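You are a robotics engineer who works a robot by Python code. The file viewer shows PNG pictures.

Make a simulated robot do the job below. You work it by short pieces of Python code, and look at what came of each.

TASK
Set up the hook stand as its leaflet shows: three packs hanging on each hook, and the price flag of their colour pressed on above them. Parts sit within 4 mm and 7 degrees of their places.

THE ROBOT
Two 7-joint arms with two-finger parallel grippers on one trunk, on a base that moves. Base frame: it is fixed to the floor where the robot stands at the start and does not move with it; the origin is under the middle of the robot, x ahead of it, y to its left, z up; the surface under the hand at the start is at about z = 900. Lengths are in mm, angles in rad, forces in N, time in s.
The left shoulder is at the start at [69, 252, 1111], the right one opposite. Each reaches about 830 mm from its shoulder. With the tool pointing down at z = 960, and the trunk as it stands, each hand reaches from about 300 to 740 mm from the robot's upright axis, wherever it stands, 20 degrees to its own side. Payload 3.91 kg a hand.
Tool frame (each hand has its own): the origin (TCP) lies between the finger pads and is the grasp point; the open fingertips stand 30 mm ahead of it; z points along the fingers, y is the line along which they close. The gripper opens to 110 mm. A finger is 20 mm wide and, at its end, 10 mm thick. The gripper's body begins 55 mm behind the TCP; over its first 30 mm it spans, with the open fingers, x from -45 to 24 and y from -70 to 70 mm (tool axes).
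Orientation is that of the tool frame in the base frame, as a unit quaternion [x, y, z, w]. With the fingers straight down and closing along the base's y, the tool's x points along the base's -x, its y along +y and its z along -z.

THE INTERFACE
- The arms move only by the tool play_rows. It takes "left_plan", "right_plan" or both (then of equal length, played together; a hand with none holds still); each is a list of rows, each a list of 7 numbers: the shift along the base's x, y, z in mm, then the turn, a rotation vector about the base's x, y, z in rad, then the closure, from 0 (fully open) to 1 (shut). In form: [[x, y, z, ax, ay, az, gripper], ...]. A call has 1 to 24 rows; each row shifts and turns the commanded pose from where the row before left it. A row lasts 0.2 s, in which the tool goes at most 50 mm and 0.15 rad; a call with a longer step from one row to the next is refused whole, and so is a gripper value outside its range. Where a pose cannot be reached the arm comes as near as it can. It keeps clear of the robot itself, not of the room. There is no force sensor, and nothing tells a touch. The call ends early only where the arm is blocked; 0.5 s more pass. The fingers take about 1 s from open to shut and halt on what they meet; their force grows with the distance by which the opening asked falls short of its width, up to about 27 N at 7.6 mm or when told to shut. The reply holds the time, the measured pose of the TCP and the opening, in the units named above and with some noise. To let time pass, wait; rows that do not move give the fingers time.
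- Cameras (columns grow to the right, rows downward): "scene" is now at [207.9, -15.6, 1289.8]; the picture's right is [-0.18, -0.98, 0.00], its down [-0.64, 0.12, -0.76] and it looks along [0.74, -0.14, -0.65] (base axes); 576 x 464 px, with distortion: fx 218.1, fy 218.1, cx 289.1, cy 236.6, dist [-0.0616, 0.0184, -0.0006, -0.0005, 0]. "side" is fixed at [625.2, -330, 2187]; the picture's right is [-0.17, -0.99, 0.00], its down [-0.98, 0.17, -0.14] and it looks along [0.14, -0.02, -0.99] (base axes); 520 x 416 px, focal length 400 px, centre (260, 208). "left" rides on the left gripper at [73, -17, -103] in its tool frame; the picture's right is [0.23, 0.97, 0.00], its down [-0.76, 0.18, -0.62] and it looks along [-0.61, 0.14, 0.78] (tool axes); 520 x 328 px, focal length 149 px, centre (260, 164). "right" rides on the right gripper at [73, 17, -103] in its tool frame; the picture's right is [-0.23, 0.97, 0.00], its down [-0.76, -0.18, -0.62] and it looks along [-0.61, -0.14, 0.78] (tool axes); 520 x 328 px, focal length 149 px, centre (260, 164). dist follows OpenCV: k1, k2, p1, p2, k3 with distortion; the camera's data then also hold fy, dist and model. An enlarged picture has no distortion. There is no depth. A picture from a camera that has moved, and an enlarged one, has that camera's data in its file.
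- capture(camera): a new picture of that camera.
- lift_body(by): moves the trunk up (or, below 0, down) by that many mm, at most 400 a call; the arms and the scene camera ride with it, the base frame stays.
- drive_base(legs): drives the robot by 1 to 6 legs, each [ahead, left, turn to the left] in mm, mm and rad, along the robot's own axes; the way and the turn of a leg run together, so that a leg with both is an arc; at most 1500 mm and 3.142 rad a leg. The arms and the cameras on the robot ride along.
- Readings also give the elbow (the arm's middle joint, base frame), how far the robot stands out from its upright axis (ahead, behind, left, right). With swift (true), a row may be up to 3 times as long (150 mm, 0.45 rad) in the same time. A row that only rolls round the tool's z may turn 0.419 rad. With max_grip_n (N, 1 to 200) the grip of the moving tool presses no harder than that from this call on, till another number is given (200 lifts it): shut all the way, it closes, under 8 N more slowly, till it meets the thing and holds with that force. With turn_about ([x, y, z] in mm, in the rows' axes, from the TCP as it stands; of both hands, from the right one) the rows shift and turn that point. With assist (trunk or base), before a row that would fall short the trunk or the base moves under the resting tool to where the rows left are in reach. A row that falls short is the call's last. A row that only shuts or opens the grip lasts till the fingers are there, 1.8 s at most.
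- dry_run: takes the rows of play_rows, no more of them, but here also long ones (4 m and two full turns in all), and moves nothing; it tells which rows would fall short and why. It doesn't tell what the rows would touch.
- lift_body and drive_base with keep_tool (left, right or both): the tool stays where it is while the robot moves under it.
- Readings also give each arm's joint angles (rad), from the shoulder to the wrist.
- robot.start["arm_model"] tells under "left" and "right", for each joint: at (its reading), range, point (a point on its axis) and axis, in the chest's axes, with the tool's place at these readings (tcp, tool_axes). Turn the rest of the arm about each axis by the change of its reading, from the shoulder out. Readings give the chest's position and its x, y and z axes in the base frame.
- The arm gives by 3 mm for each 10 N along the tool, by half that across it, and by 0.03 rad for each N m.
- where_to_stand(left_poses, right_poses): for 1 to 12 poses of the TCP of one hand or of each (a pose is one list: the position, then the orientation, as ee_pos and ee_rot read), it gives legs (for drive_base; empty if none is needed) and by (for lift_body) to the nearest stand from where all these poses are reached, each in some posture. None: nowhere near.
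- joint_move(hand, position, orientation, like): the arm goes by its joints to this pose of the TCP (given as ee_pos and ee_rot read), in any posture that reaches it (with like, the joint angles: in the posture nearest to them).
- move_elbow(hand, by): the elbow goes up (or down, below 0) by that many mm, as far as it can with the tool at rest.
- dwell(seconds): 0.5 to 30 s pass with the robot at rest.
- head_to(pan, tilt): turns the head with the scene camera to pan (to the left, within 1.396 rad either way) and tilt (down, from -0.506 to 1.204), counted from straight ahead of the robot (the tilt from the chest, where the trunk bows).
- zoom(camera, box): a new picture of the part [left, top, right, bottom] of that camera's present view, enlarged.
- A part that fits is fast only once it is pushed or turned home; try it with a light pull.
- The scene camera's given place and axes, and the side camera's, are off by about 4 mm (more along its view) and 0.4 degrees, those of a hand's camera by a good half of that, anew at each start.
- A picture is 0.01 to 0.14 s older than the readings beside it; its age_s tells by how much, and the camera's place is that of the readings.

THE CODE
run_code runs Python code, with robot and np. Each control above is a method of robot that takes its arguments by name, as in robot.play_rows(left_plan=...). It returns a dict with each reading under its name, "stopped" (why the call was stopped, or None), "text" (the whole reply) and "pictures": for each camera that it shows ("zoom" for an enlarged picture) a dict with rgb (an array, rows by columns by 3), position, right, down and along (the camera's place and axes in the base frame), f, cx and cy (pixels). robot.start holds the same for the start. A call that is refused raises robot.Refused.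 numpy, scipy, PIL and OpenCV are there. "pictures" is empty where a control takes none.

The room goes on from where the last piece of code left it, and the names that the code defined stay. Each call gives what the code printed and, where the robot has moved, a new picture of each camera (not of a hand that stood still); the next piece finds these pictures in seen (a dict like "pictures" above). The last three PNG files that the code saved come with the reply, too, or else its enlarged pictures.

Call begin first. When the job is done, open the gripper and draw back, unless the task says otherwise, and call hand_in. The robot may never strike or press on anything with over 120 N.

Request:
begin()

```text
The code runs in /workdir/runs/start0.
time_s: 0.0
left_ee_pos: [409.0, 140.5, 1171.8]
left_ee_rot: [-0.001, 1.0, -0.001, -0.001]
left_finger_gap: 110.0
left_joint angles: [2.47, 0.583, -1.26, 1.834, -1.08, 1.962, -1.735]
left_elbow: [335.3, 410.3, 1230.0]
right_ee_pos: [420.1, -580.1, 1141.5]
right_ee_rot: [0.0, 1.0, 0.0, 0.0]
right_finger_gap: 110.1
right_joint angles: [0.358, 2.059, 0.26, 1.391, 2.035, -1.735, -0.038]
right_elbow: [120.7, -543.3, 1267.3]
trunk travel left (down, up): [-375.0, 139.0]
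robot x, y, heading: [0.7, 0.8, 0.006]
stands out: [466.0, 300.0, 482.0, 651.0]
chest position: [51.5, -0.1, 1120.1]
chest axes: [[0.8749, 0.0, -0.4843], [0.0, 1.0, 0.0], [0.4843, 0.0, 0.8749]]
head pan, tilt: [-0.183, 0.714]
at 0 s; pictures: scene, right, left, side
```

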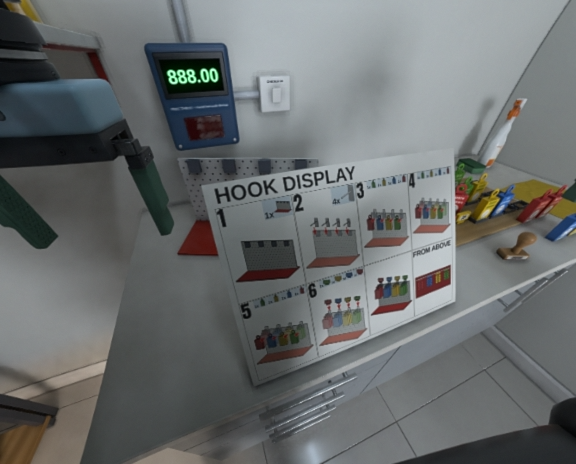

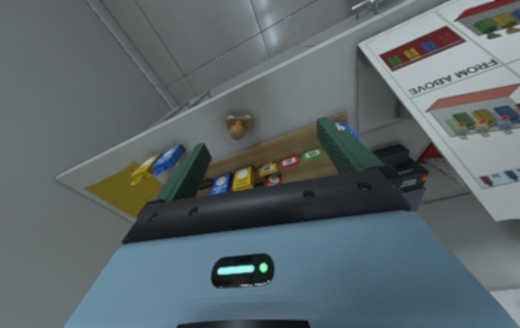

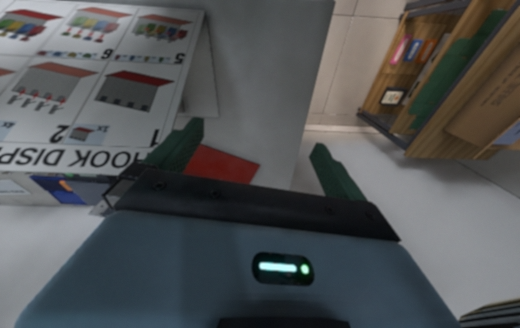

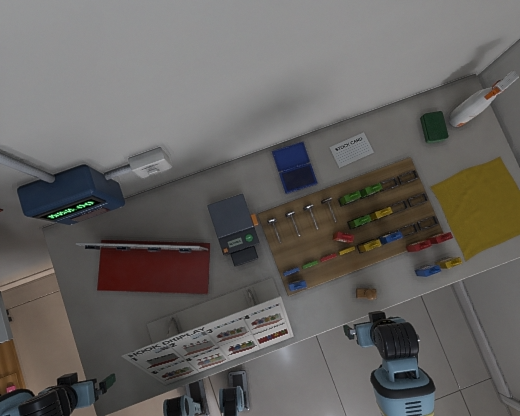

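```python
from PIL import Image
import cv2, os
print(os.getcwd())
def save(p,name,scale=1):
    im=Image.fromarray(np.asarray(p['rgb']).astype('uint8'))
    if scale!=1: im=im.resize((int(im.width*scale),int(im.height*scale)),Image.LANCZOS)
    im.save(name)
r=robot.zoom(camera='scene',box=[200,140,470,390])
print(r['text'])
print({k:(v if k!='rgb' else v.shape) for k,v in r['pictures']['zoom'].items()})
r=robot.zoom(camera='side',box=[240,140,480,320])
r=robot.zoom(camera='side',box=[60,190,240,330])
print(robot.start.keys())
print(robot.start['arm_model'])
```

```text
/workdir/runs/start0
1.75 times; it has an f, cx and cy of its own
{'position': array([ 207.9,  -15.6, 1289.8]), 'right': array([-0.1824, -0.9832,  0.    ]), 'down': array([-0.6435,  0.1194, -0.7561]), 'along': array([ 0.7434, -0.1379, -0.6544]), 'f': 382.7, 'cx': 201.4, 'cy': 176.8, 'age_s': 0.107, 'rgb': (461, 576, 3)}
dict_keys(['stopped', 'text', 'time_s', 'left_ee_pos', 'left_ee_rot', 'left_finger_gap', 'left_joint angles', 'left_elbow', 'right_ee_pos', 'right_ee_rot', 'right_finger_gap', 'right_joint angles', 'right_elbow', 'trunk travel left (down, up)', 'robot x, y, heading', 'stands out', 'chest position', 'chest axes', 'head pan, tilt', 'pictures', 'arm_model'])
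{'left': {'at': [2.46999, 0.58224, -1.26048, 1.83434, -1.08018, 1.96227, -1.73556], 'range': [[-1.15192, 2.96706], [-0.40143, 2.56563], [-2.56563, 2.56563], [0.03491, 2.51327], [-2.86234, 2.86234], [-2.00713, 2.00713], [-3.00197, 3.00197]], 'point': [[20.0, 182.0, 0.0], [20.0, 252.0, 0.0], [71.9, 306.9, 65.3], [195.6, 411.1, 235.6], [206.3, 331.3, 299.4], [195.5, 140.9, 384.8], [222.1, 140.9, 336.7]], 'axis': [[0.0, -1.0, 0.0], [-0.7828, 0.0, 0.6223], [-0.5198, -0.5499, -0.6538], [0.8499, -0.255, -0.4612], [0.0516, 0.9112, -0.4088], [0.863, 0.1653, 0.4774], [-0.4842, 0.0013, 0.875]], 'slides': [False, False, False, False, False, False, False], 'tcp': [287.5, 140.7, 218.6], 'tool_axes': [[-0.875, -0.0013, -0.4842], [-0.0005, 1.0, -0.0017], [0.4842, -0.0013, -0.875]]}, 'right': {'at': [0.35727, 2.05984, 0.26075, 1.39068, 2.03575, -1.73521, -0.03822], 'range': [[-1.15192, 2.96706], [-0.40143, 2.56563], [-2.56563, 2.56563], [0.03491, 2.51327], [-2.86234, 2.86234], [-2.00713, 2.00713], [-3.00197, 3.00197]], 'point': [[20.0, -182.0, 0.0], [20.0, -252.0, 0.0], [3.6, -340.1, 43.9], [-9.9, -542.2, 163.0], [57.8, -572.7, 234.1], [221.3, -580.8, 363.8], [247.9, -580.8, 315.7]], 'axis': [[0.0, -1.0, 0.0], [-0.9368, 0.0, -0.3497], [-0.1643, -0.8828, 0.4401], [-0.5398, 0.4539, 0.7089], [0.7828, -0.039, 0.6211], [-0.0347, -0.9992, -0.019], [0.4848, -0.0002, -0.8746]], 'slides': [False, False, False, False, False, False, False], 'tcp': [313.4, -580.9, 197.6], 'tool_axes': [[-0.8746, 0.0013, -0.4848], [0.0012, 1.0, 0.0005], [0.4848, -0.0002, -0.8746]]}}
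at 0 s; pictures: 002_zoom.png, 003_zoom.png, 004_zoom.png
```

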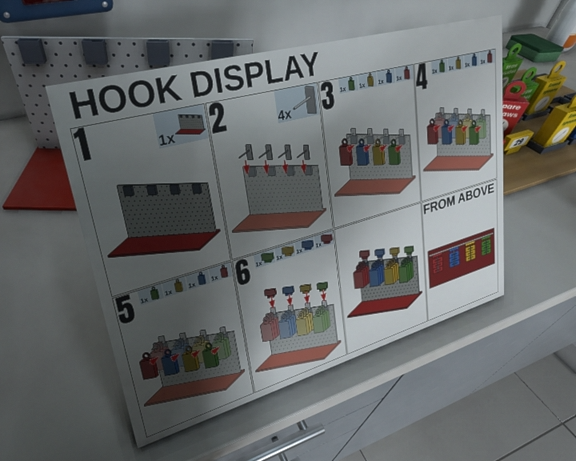

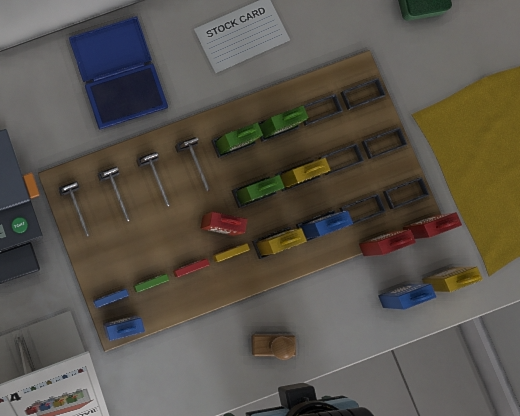

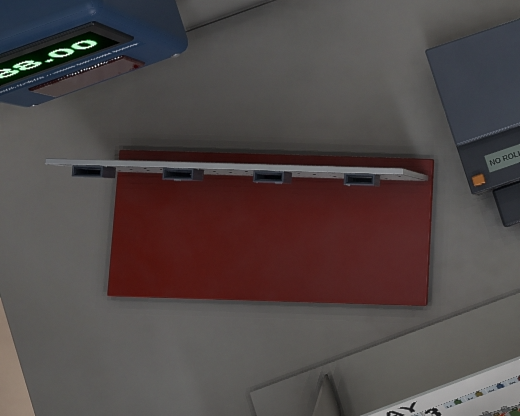

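```python
r=robot.zoom(camera='scene',box=[215,185,365,305])
r=robot.zoom(camera='scene',box=[345,155,465,255])
r=robot.zoom(camera='scene',box=[235,270,380,385])
```

```text
at 0 s; pictures: 005_zoom.png, 006_zoom.png, 007_zoom.png
```

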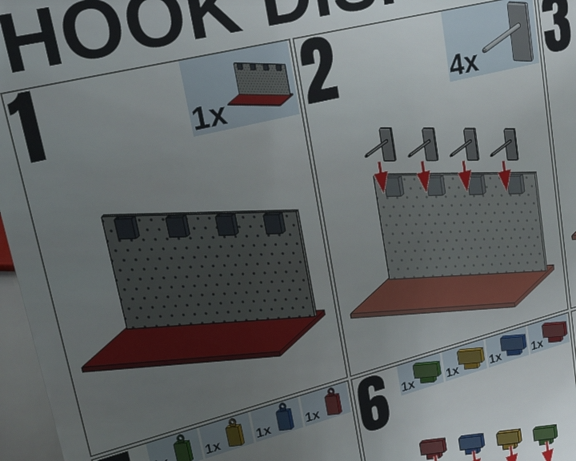

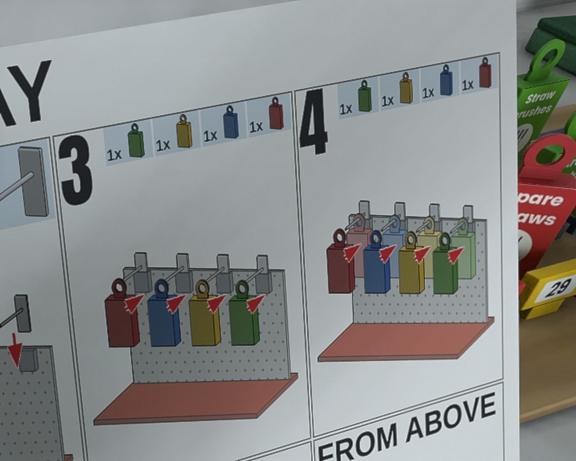

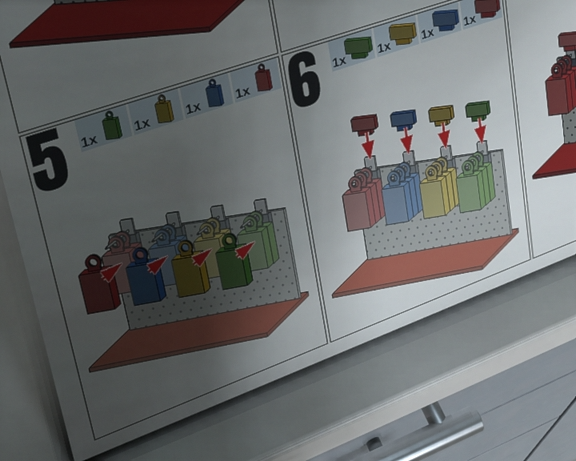

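```python
r=robot.zoom(camera='scene',box=[360,240,460,325])
r=robot.zoom(camera='scene',box=[290,175,370,275])
r=robot.zoom(camera='scene',box=[170,140,290,260])
```

```text
at 0 s; pictures: 008_zoom.png, 009_zoom.png, 010_zoom.png
```

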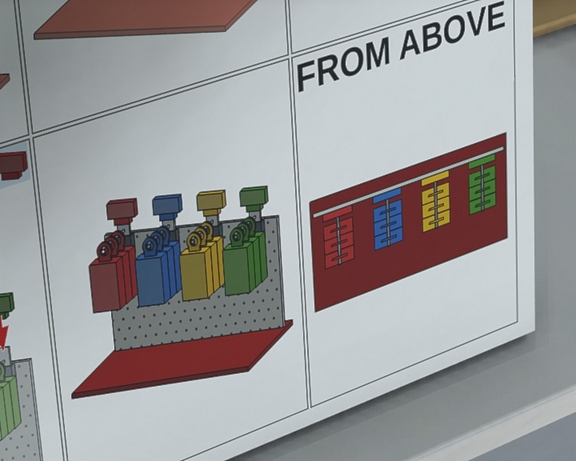

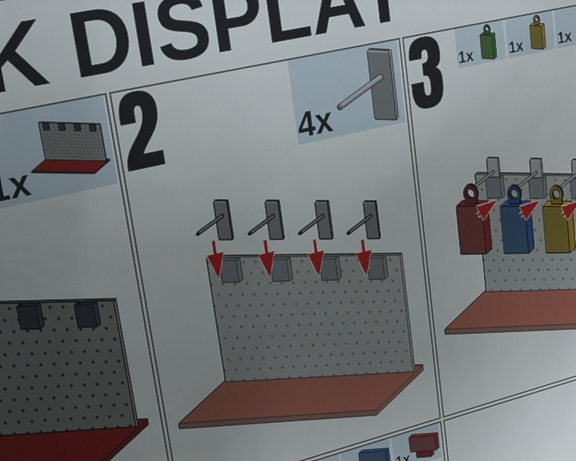

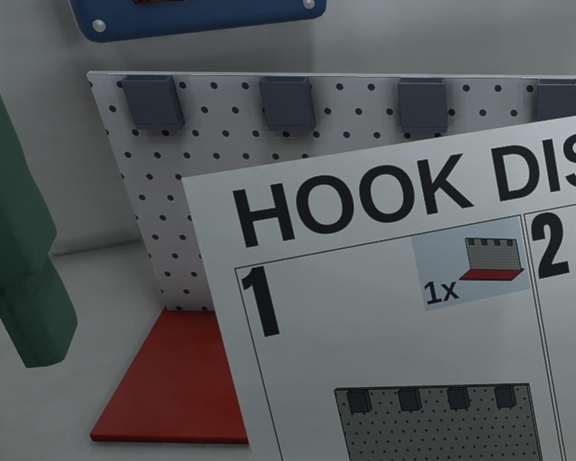

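```python
r=robot.zoom(camera='side',box=[260,190,346,259])
r=robot.zoom(camera='side',box=[275,230,361,299])
r=robot.zoom(camera='side',box=[330,165,430,245])
```

```text
at 0 s; pictures: 011_zoom.png, 012_zoom.png, 013_zoom.png
```

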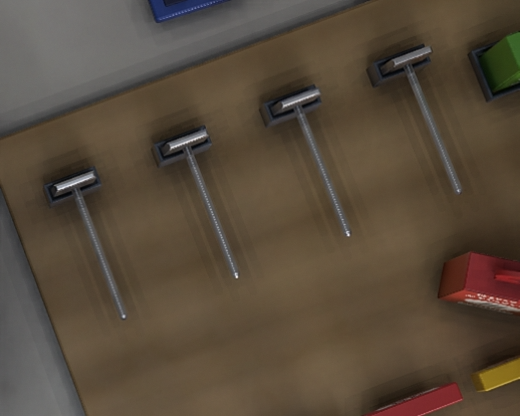

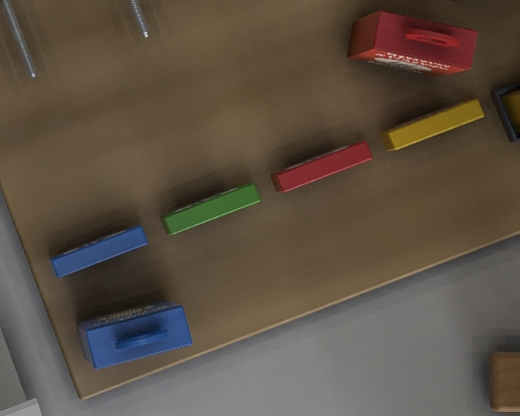

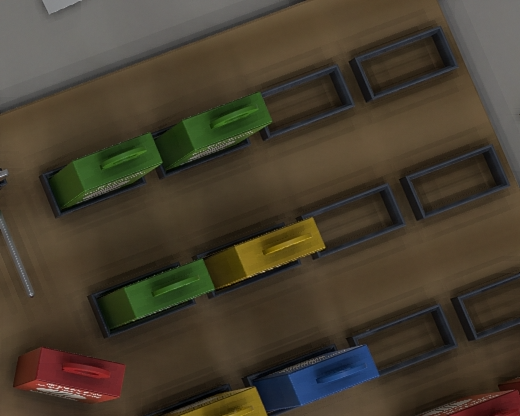

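```python
r=robot.zoom(camera='side',box=[350,200,470,296])
r=robot.zoom(camera='scene',box=[440,150,576,260])
r=robot.zoom(camera='side',box=[70,215,156,284])
```

```text
at 0 s; pictures: 014_zoom.png, 015_zoom.png, 016_zoom.png
```

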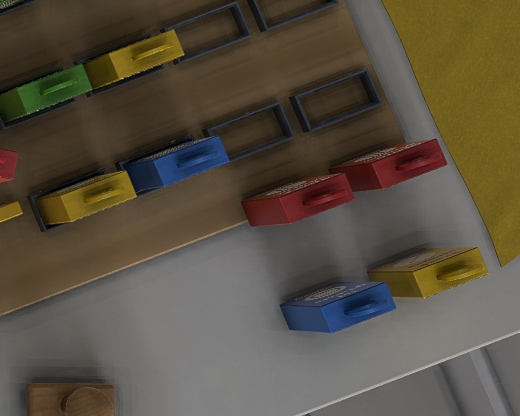

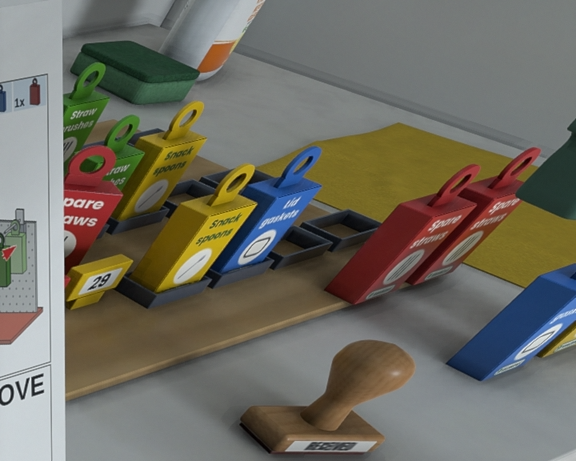

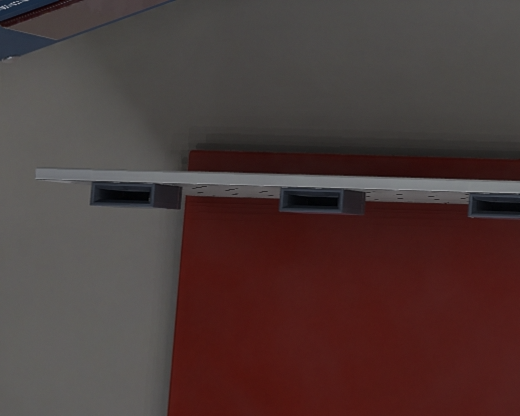

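```python
from scipy.spatial.transform import Rotation as Rot
np.set_printoptions(precision=1,suppress=True,linewidth=160)
def ray(p,u,v):
    if 'dist' in p and p['dist'] is not None:
        K=np.array([[p['f'],0,p['cx']],[0,p.get('fy',p['f']),p['cy']],[0,0,1.]])
        x,y=cv2.undistortPoints(np.array([[[u,v]]],float),K,np.array(p['dist'],float))[0,0]
    else:
        x=(u-p['cx'])/p['f']; y=(v-p['cy'])/p['f']
    d=np.array(p['along'])+x*np.array(p['right'])+y*np.array(p['down'])
    return np.array(p['position'],float),d/np.linalg.norm(d)
def onz(p,u,v,z):
    o,d=ray(p,u,v); return o+d*(z-o[2])/d[2]
def proj(p,X):
    X=np.atleast_2d(np.array(X,float))-np.array(p['position'])
    c=np.stack([X@np.array(p['right']),X@np.array(p['down']),X@np.array(p['along'])],1)
    if 'dist' in p and p['dist'] is not None:
        K=np.array([[p['f'],0,p['cx']],[0,p.get('fy',p['f']),p['cy']],[0,0,1.]])
        return cv2.projectPoints(c,np.zeros(3),np.zeros(3),K,np.array(p['dist'],float))[0][:,0]
    return np.stack([p['cx']+p['f']*c[:,0]/c[:,2],p['cy']+p['f']*c[:,1]/c[:,2]],1)
def tri(*obs):
    A=np.zeros((3,3));b=np.zeros(3);rs=[]
    for p,u,v in obs:
        o,d=ray(p,u,v);M=np.eye(3)-np.outer(d,d);A+=M;b+=M@o;rs.append((o,M))
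    X=np.linalg.solve(A,b)
    return X,[round(float(np.linalg.norm(M@(X-o))),2) for o,M in rs]
S0=robot.start['pictures']
for k,p in S0.items(): print(k,{a:(b if a!='rgb' else b.shape) for a,b in p.items()})
sd=S0['side']
for n,uv in dict(baseFL=(97,290),baseFR=(208,294),baseBL=(101,240),baseBR=(210,243),boardFL=(288,296),boardBL=(258,214),boardBR=(411,158),tblFL=(97,416),tblBL=(47,224),tblBR=(475,75),tblF=(293,344),tblF2=(520,258),leafFootL=(147,322),leafFootR=(273,279),stamp=(366,293)).items():
    print(n,onz(sd,*uv,900))
```

```text
scene {'position': array([ 207.9,  -15.6, 1289.8]), 'right': array([-0.2, -1. ,  0. ]), 'down': array([-0.6,  0.1, -0.8]), 'along': array([ 0.7, -0.1, -0.7]), 'f': 218.1, 'cx': 289.1, 'cy': 236.6, 'fy': 218.1, 'dist': array([-0.1,  0. , -0. , -0. ,  0. ]), 'model': 'radial', 'age_s': 0.107, 'rgb': (464, 576, 3)}
right {'position': array([ 348.8, -563.8, 1244.5]), 'right': array([ 0.2,  1. , -0. ]), 'down': array([ 0.8, -0.2,  0.6]), 'along': array([ 0.6, -0.1, -0.8]), 'f': 149.4, 'cx': 260.0, 'cy': 164.0, 'age_s': 0.099, 'rgb': (328, 520, 3)}
left {'position': array([ 336.9,  123.4, 1274.8]), 'right': array([-0.2,  1. , -0. ]), 'down': array([0.8, 0.2, 0.6]), 'along': array([ 0.6,  0.1, -0.8]), 'f': 149.4, 'cx': 260.0, 'cy': 164.0, 'age_s': 0.107, 'rgb': (328, 520, 3)}
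side {'position': array([ 625.2, -330. , 2187. ]), 'right': array([-0.2, -1. ,  0. ]), 'down': array([-1. ,  0.2, -0.1]), 'along': array([ 0.1, -0. , -1. ]), 'f': 400.1, 'cx': 260.0, 'cy': 208.0, 'age_s': 0.121, 'rgb': (416, 520, 3)}
baseFL [632.5 190.8 900. ]
baseFR [ 561.6 -152.9  900. ]
baseBL [787.3 160.5 900. ]
baseBR [ 719.1 -183.2  900. ]
boardFL [ 513.2 -400.5  900. ]
boardBL [ 785.8 -350.7  900. ]
boardBR [ 885.  -880.7  900. ]
tblFL [259.9 232.6 900. ]
tblBL [867.9 326.7 900. ]
tblBR [ 1132.5 -1159.6   900. ]
tblF [ 367.2 -389.9  900. ]
tblF2 [  506.  -1151.7   900. ]
leafFootL [508.7  47.8 900. ]
leafFootR [ 573.1 -362.9  900. ]
stamp [ 481.1 -644.6  900. ]
at 0 s; pictures: none, as the robot has not moved
```

```python
sc=S0['scene']
for n,(a,b) in dict(leafTL=((202,185),(122,354)),leafTR=((453,149),(282,296)),leafBR=((455,303),(293,337)),leafBL=((254,387),(163,382)),standTL=((177.5,158),(76,244)),standTR=((319,159),(206,248)),baseFL=((177.5,254),(97,291)),dispTL=((145,43),(17,188)),stampTop=((526,238),(370,293))).items():
    print(n,tri((sc,*a),(sd,*b)))
```

```text
leafTL (array([ 466.7,   43.6, 1162.8]), [2.41, 2.41])
leafTR (array([ 536.6, -373.1, 1162. ]), [2.64, 2.64])
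leafBR (array([ 384.1, -396. ,  898.9]), [4.11, 4.11])
leafBL (array([318. ,  24.9, 880.1]), [3.07, 3.07])
standTL (array([ 763.2,  155.1, 1095.3]), [0.68, 0.68])
standTR (array([ 696.1, -185.7, 1090.7]), [6.87, 6.87])
baseFL (array([629.4, 189.2, 905.8]), [0.37, 0.37])
dispTL (array([ 881.4,  179.2, 1311.1]), [3.62, 3.62])
stampTop (array([ 479.6, -646.1,  956.9]), [6.67, 6.67])
at 0 s; pictures: none, as the robot has not moved
```

```python
import time
r=robot.lift_body(by=130)
print(r['text'])
r=robot.head_to(pan=0.0,tilt=0.6)
print(r['text'])
```

```text
time_s: 2.1
left_ee_pos: [411.3, 140.6, 1301.9]
left_ee_rot: [0.0, 1.0, -0.001, -0.001]
left_finger_gap: 110.0
left_joint angles: [2.054, 0.518, -1.237, 1.656, -1.23, 2.014, -1.88]
left_elbow: [301.6, 391.6, 1350.2]
right_ee_pos: [422.7, -580.6, 1270.4]
right_ee_rot: [0.0, 1.0, 0.001, 0.001]
right_finger_gap: 110.1
right_joint angles: [-0.274, 2.15, 0.433, 1.183, 2.084, -1.682, -0.103]
right_elbow: [122.5, -520.8, 1410.1]
trunk travel left (down, up): [-505.0, 9.0]
robot x, y, heading: [0.9, 0.8, 0.006]
stands out: [468.0, 280.0, 467.0, 651.0]
chest position: [-4.8, -1.2, 1253.0]
chest axes: [[0.9843, 0.0001, -0.1765], [-0.0001, 1.0, 0.0001], [0.1765, -0.0001, 0.9843]]
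head pan, tilt: [-0.183, 0.714]
time_s: 3.2
left_ee_pos: [408.8, 141.3, 1302.3]
left_ee_rot: [0.0, 1.0, -0.001, -0.001]
left_finger_gap: 110.0
left_joint angles: [2.054, 0.52, -1.237, 1.658, -1.23, 2.014, -1.88]
left_elbow: [298.8, 395.1, 1352.4]
right_ee_pos: [421.1, -580.5, 1270.5]
right_ee_rot: [0.0, 1.0, 0.001, 0.001]
right_finger_gap: 110.1
right_joint angles: [-0.272, 2.15, 0.433, 1.183, 2.084, -1.682, -0.103]
right_elbow: [122.5, -520.8, 1410.1]
trunk travel left (down, up): [-505.0, 9.0]
robot x, y, heading: [0.7, 0.8, 0.006]
stands out: [466.0, 280.0, 467.0, 651.0]
chest position: [-5.5, -0.6, 1253.4]
chest axes: [[0.9845, 0.0, -0.1751], [0.0, 1.0, 0.0], [0.1751, 0.0, 0.9845]]
head pan, tilt: [0.0, 0.602]
at 3 s; pictures: scene, right, left, side
```

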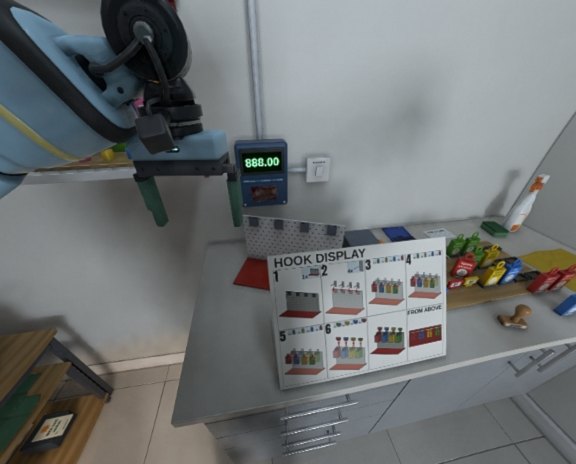

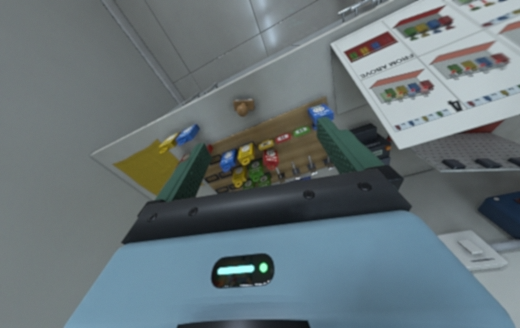

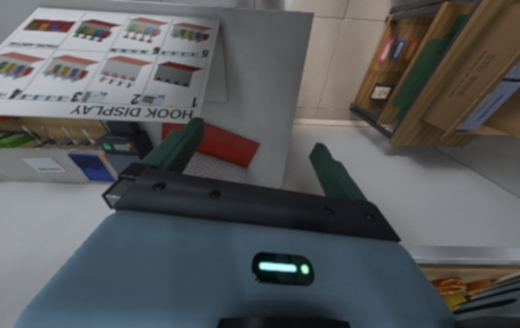

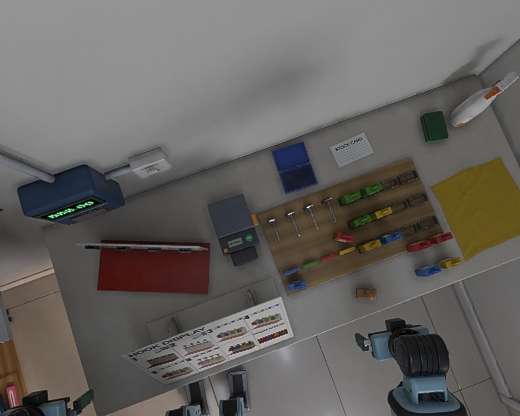

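```python
ims=[]
for pan,tilt in [(0,1.2),(-1.0,1.0),(1.0,1.0),(-0.7,0.55)]:
    robot.head_to(pan=pan,tilt=tilt)
    p=robot.capture(camera='scene')['pictures']['scene']; ims.append(p)
Image.fromarray(np.vstack([np.hstack([ims[0]['rgb'],ims[1]['rgb']]),np.hstack([ims[2]['rgb'],ims[3]['rgb']])])).save('look.png')
print([p['position'] for p in ims])
```

```text
[array([  83.2,   -0.1, 1404.9]), array([  64.8,  -59.2, 1417.5]), array([  64.8,   59.1, 1417.5]), array([  96.4,  -58.4, 1454.4])]
at 11 s; pictures: scene, side, look.png
```

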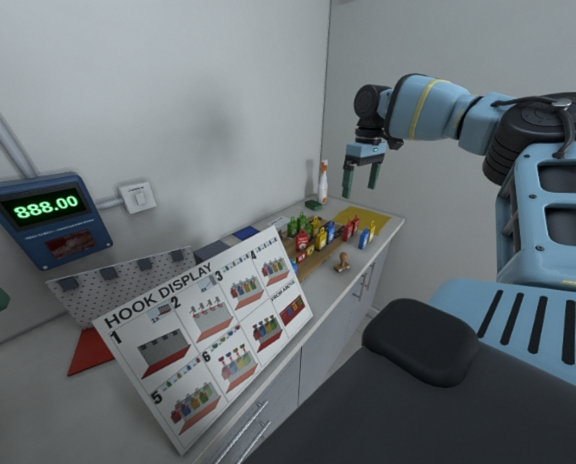

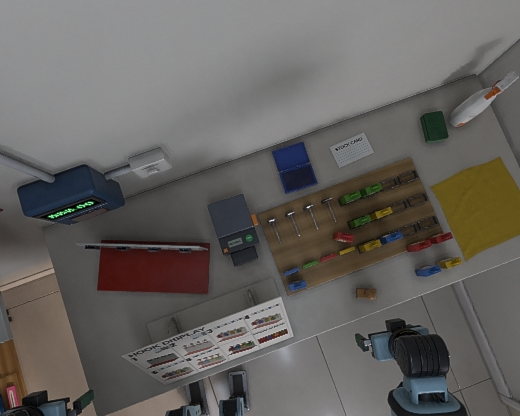

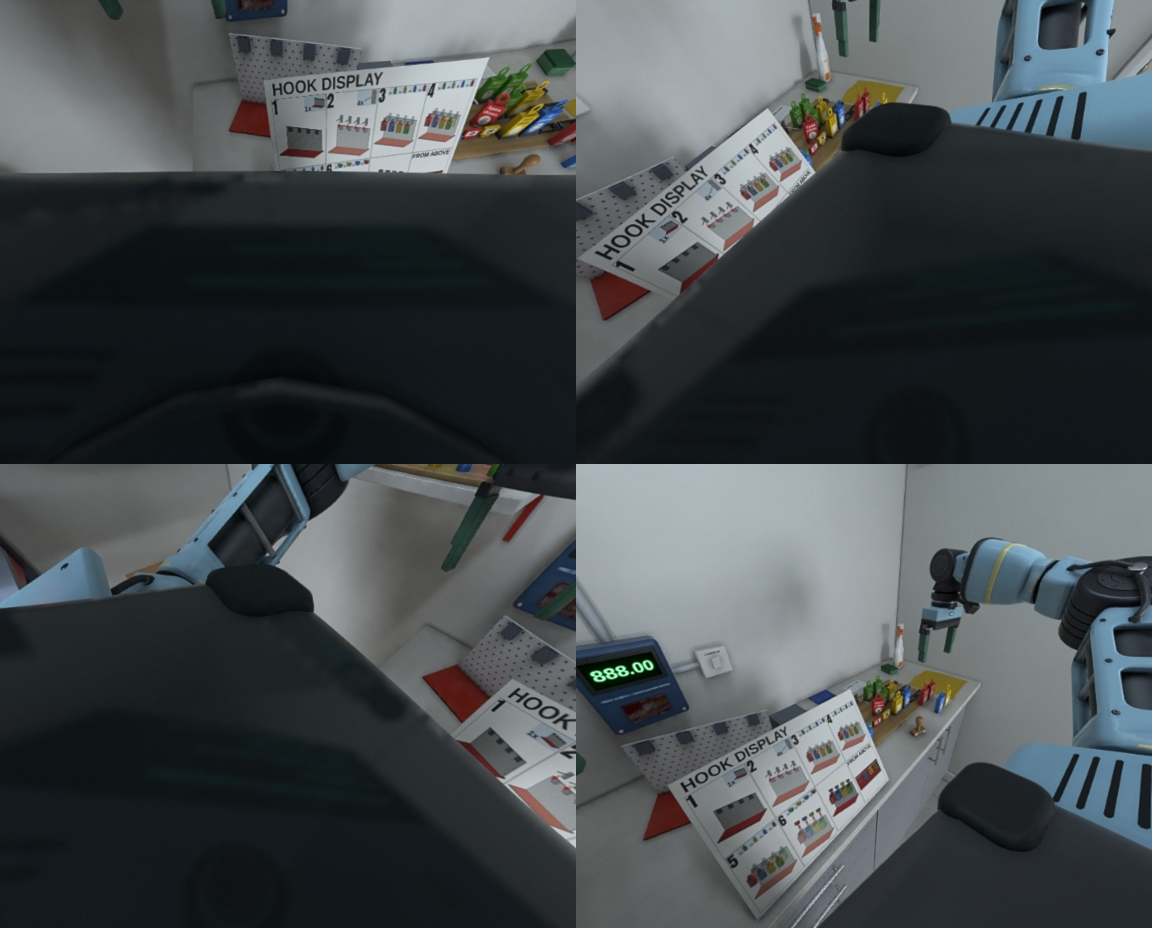

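```python
robot.head_to(pan=0,tilt=0.6)
r=robot.zoom(camera='side',box=[130,320,330,416])
def Rtool(yaw,tilt=0.0,roll=0.0):
    # yaw: heading of the hand's "forward" (away from the camera); tilt>0: fingers lean forward
    return Rot.from_euler('z',yaw)*Rot.from_euler('y',-tilt)*Rot.from_euler('x',roll)*Rot.from_quat([0,1,0,0])
ys=np.radians(-11.6); yb=np.radians(10.3)
def pose(p,R): return [float(x) for x in p]+[float(x) for x in R.as_quat()]
for nm,kw in dict(
 standR=dict(right_poses=[pose([750,125,1140],Rtool(ys)),pose([695,-135,1140],Rtool(ys)),pose([730,125,1060],Rtool(ys))]),
 standL=dict(left_poses=[pose([750,125,1140],Rtool(ys)),pose([695,-135,1140],Rtool(ys)),pose([730,125,1060],Rtool(ys))]),
 hooksR=dict(right_poses=[pose([770,-400,980],Rtool(yb)),pose([790,-570,980],Rtool(yb))]),
 allR=dict(right_poses=[pose([770,-400,980],Rtool(yb)),pose([790,-570,980],Rtool(yb)),pose([750,125,1140],Rtool(ys)),pose([695,-135,1140],Rtool(ys))]),
 both=dict(right_poses=[pose([770,-400,980],Rtool(yb)),pose([790,-690,980],Rtool(yb)),pose([520,-900,980],Rtool(yb))],left_poses=[pose([750,125,1140],Rtool(ys)),pose([695,-135,1140],Rtool(ys))]),
 ).items():
    print(nm,robot.where_to_stand(**kw)['text'])
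```

```text
standR legs: [[75.0, 0.0, 0.0], [0.0, 0.0, 1.047]]
by: 0.0
standL legs: [[75.0, 0.0, 0.0], [0.0, 0.0, -1.047]]
by: 0.0
hooksR legs: [[150.0, -375.0, 0.0], [0.0, 0.0, 0.524]]
by: -100.0
allR legs: [[75.0, -150.0, 0.0], [0.0, 0.0, 1.047]]
by: -100.0
both legs: None
by: None
at 12 s; pictures: scene, side, 030_zoom.png
```

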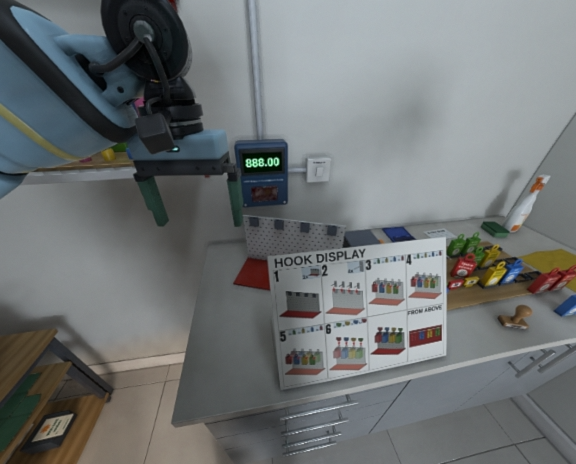

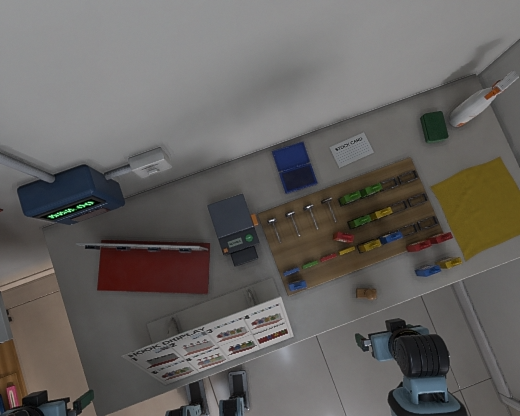

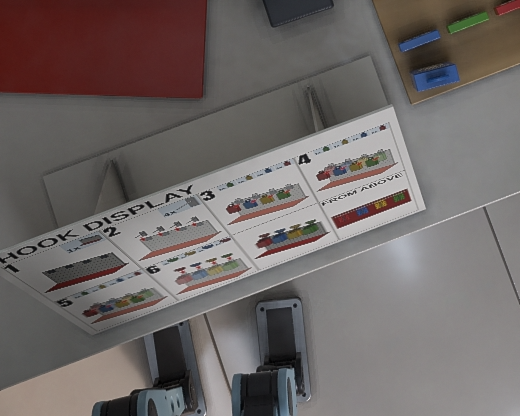

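```python
z=r['pictures']['zoom']
for n,uv,zs in [('toeR',(280,298),(20,40)),('kneeR',(263,370),(400,500,600)),('edge1',(0,388),(900,)),('edge2',(520,197),(900,))]:
    print(n,[onz(z,*uv,q) for q in zs])
sc2=seen['scene']
print(sc2['position'])
for n,(a,b) in dict(h1L=((263,415),(286,410)),h1R=((357,376),(358,402)),h2L=((268,428),(282,431)),tblFR=((575,243),(575,340))).items():
    print(n,tri((sc,*a),(sc2,*b)))
print(onz(sc2,172,424,900),onz(sc2,207,243,900),onz(sc2,575,337,900))
```

```text
toeR [array([ 108., -125.,   20.]), array([ 112.8, -126.9,   40. ])]
kneeR [array([  92.9, -115.8,  400. ]), array([ 122.7, -127.8,  500. ]), array([ 152.5, -139.8,  600. ])]
edge1 [array([273.7, 130.4, 900. ])]
edge2 [array([ 383.9, -510. ,  900. ])]
[ 116.2    0.  1449.9]
h1L (array([270.3,   7.5, 917.5]), [1.47, 1.47])
h1R (array([ 319.3, -175.5,  798.9]), [0.3, 0.3])
h2L (array([284.9,  17.2, 695.6]), [1.94, 1.94])
tblFR (array([ 382.5, -629.5, 1007. ]), [18.7, 18.7])
[248.2 236.3 900. ] [869.  353.9 900. ] [ 429.6 -785.5  900. ]
at 12 s; pictures: none, as the robot has not moved
```

```python
AM=robot.start['arm_model']
def fk(hand,q):
    m=AM[hand]; R=np.eye(3); t=np.zeros(3); pts=[]
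    for i in range(7):
        p=np.array(m['point'][i]); a=np.array(m['axis'][i]); a=a/np.linalg.norm(a)
        pts.append(R@p+t)
        Ri=Rot.from_rotvec(a*(q[i]-m['at'][i])).as_matrix()
        t=t+R@(p-Ri@p); R=R@Ri
    return R@np.array(m['tcp'])+t, R@np.array(m['tool_axes']).T, np.array(pts)
def chestT(r): return np.array(r['chest position']),np.array(r['chest axes']).T
r=robot.dwell(seconds=0.5)
c,C=chestT(r)
for h in('left','right'):
    p,R,pts=fk(h,r[h+'_joint angles']); print(C@p+c,r[h+'_ee_pos'],C@pts[3]+c,r[h+'_elbow'])
    print(np.linalg.norm(np.diff(pts,axis=0),axis=1))
best=max((np.linalg.norm(fk('right',[0,1,0,q,0,0,0])[2][5]-fk('right',[0,1,0,q,0,0,0])[2][1]),q) for q in np.linspace(0.035,1,30));print(best)
print(robot.dry_run(right_plan=[[150,0,-100,0,0,0,0],[150,0,0,0,0,0,0]]))
ps=[robot.dwell(seconds=0.5) for i in range(8)]
print(np.array([np.r_[p['right_ee_pos'],np.array(p['right_ee_rot'])*1000,p['robot x, y, heading'],p['chest position']] for p in ps]))
```

```text
[ 409.8  140.4 1302.7] [408.5, 141.3, 1302.8] [ 299.7  392.1 1351.4] [298.8, 395.1, 1352.4]
[ 70.   99.9 234.9 102.7 209.   55. ]
[ 421.5 -581.8 1271.9] [421.0, -580.9, 1271.4] [ 121.8 -524.5 1411.6] [121.2, -524.9, 1413.9]
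[ 70.   99.8 235.  102.8 208.9  55. ]
(np.float64(642.8239093671183), np.float64(0.2013793103448276))
{'stopped': None, 'text': 'right hand would fall short: row 1, 2 (row 1: joint 1, 2 at its end (1 is at the shoulder); short by 23.0 mm and 0.0 rad; no clear posture reaches the last pose from here; it does with the base 300.0 mm ahead and 0.0 to the left; with assist the robot looks for a place from which the rows are in reach)', 'right hand would fall short': 'row 1, 2 (row 1: joint 1, 2 at its end (1 is at the shoulder); short by 23.0 mm and 0.0 rad; no clear posture reaches the last pose from here; it does with the base 300.0 mm ahead and 0.0 to the left; with assist the robot looks for a place from which the rows are in reach)', 'pictures': {}}
[[ 421.  -580.9 1271.4    0.  1000.     1.     2.     0.7    0.8    0.    -5.6   -0.6 1253.4]
 [ 421.  -580.9 1271.4    0.  1000.     1.     2.     0.7    0.8    0.    -5.6   -0.6 1253.4]
 [ 421.  -580.9 1271.4    0.  1000.     1.     2.     0.7    0.8    0.    -5.6   -0.6 1253.4]
 [ 421.  -580.9 1271.4    0.  1000.     1.     2.     0.7    0.8    0.    -5.6   -0.6 1253.4]
 [ 421.  -580.9 1271.4    0.  1000.     1.     2.     0.7    0.8    0.    -5.6   -0.6 1253.4]
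 [ 421.  -580.9 1271.4    0.  1000.     1.     2.     0.7    0.8    0.    -5.6   -0.6 1253.4]
 [ 421.  -580.9 1271.4    0.  1000.     1.     2.     0.7    0.8    0.    -5.6   -0.6 1253.4]
 [ 421.  -580.9 1271.4    0.  1000.     1.     2.     0.7    0.8    0.    -5.6   -0.6 1253.4]]
at 17 s; pictures: scene, side
```

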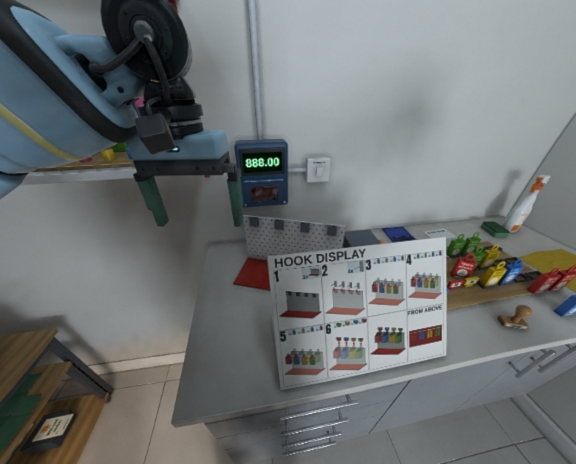

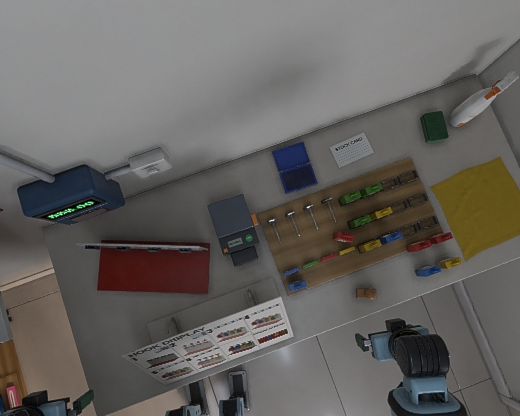

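```python
def brief(r):
    print('t',r['time_s'],'stop',r['stopped'],'base',r['robot x, y, heading'],'chest',r['chest position'],'trunk',r['trunk travel left (down, up)'])
    print(' R',r['right_ee_pos'],r['right_ee_rot'],'gap',r['right_finger_gap'],'q',r['right_joint angles'],'elb',r['right_elbow'])
    print(' L',r['left_ee_pos'],r['left_ee_rot'],'gap',r['left_finger_gap'],'q',r['left_joint angles'],'elb',r['left_elbow'])
t0=time.time()
r=robot.drive_base(legs=[[0,0,0.165],[40,-340,0]])
print(time.time()-t0)
print(r['text'])
z1=robot.zoom(camera='side',box=[220,300,400,416])
```

```text
3.2504184246063232
time_s: 21.4
left_ee_pos: [476.1, -124.4, 1302.2]
left_ee_rot: [-0.081, 0.997, 0.001, 0.001]
left_finger_gap: 110.0
left_joint angles: [2.056, 0.52, -1.236, 1.66, -1.229, 2.014, -1.878]
left_elbow: [326.3, 110.0, 1349.5]
right_ee_pos: [605.1, -834.3, 1271.7]
right_ee_rot: [-0.08, 0.997, 0.0, 0.001]
right_finger_gap: 110.1
right_joint angles: [-0.272, 2.152, 0.433, 1.183, 2.084, -1.684, -0.103]
right_elbow: [297.2, -826.3, 1411.5]
trunk travel left (down, up): [-502.0, 12.0]
robot x, y, heading: [95.9, -326.2, 0.161]
stands out: [466.0, 280.0, 467.0, 651.0]
chest position: [89.4, -331.0, 1253.0]
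chest axes: [[0.9714, 0.16, -0.1752], [-0.1625, 0.9867, 0.0004], [0.1729, 0.0281, 0.9845]]
head pan, tilt: [0.0, 0.6]
at 21 s; pictures: scene, right, left, side, 049_zoom.png
```

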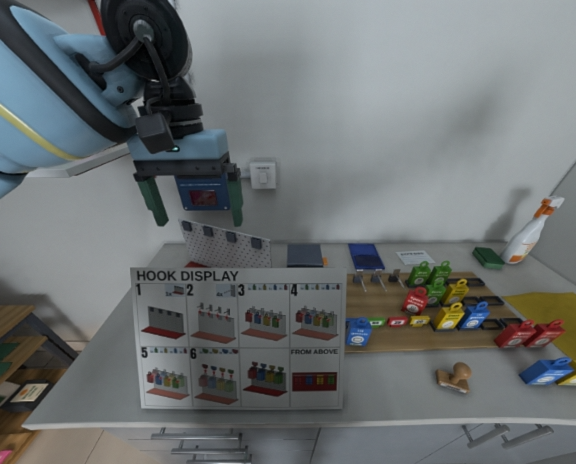

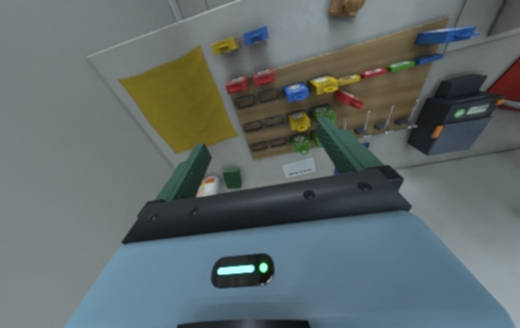

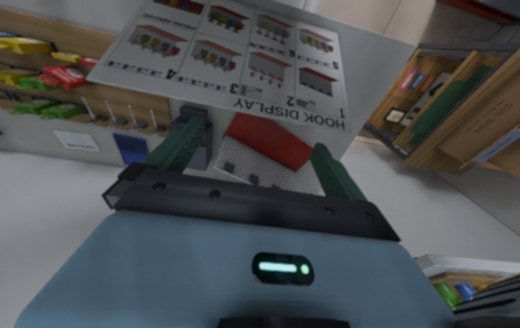

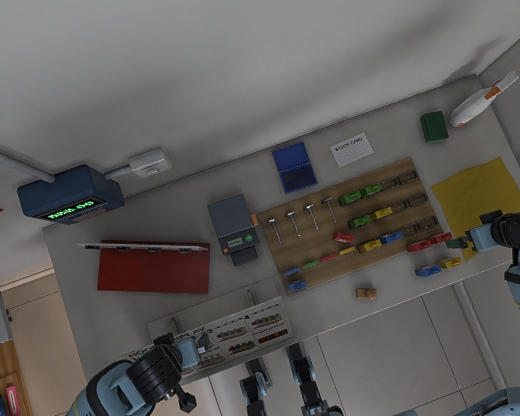

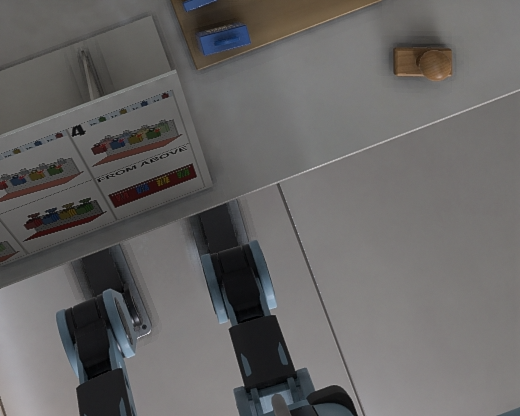

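```python
Z={}
Z['above']=robot.zoom(camera='scene',box=[280,350,350,410])['pictures']['zoom']
Z['final']=robot.zoom(camera='scene',box=[230,350,300,410])['pictures']['zoom']
Z['hooksA']=robot.zoom(camera='scene',box=[345,255,440,335])['pictures']['zoom']
save(Z['above'],'a.png',2);save(Z['final'],'b.png',2);save(Z['hooksA'],'c.png',2)
print([onz(z1['pictures']['zoom'],232,245,q) for q in (400,500,600)])
```

```text
[array([ 209.5, -434.5,  400. ]), array([ 232.8, -428.7,  500. ]), array([ 256. , -422.8,  600. ])]
at 21 s; pictures: a.png, b.png, c.png
```

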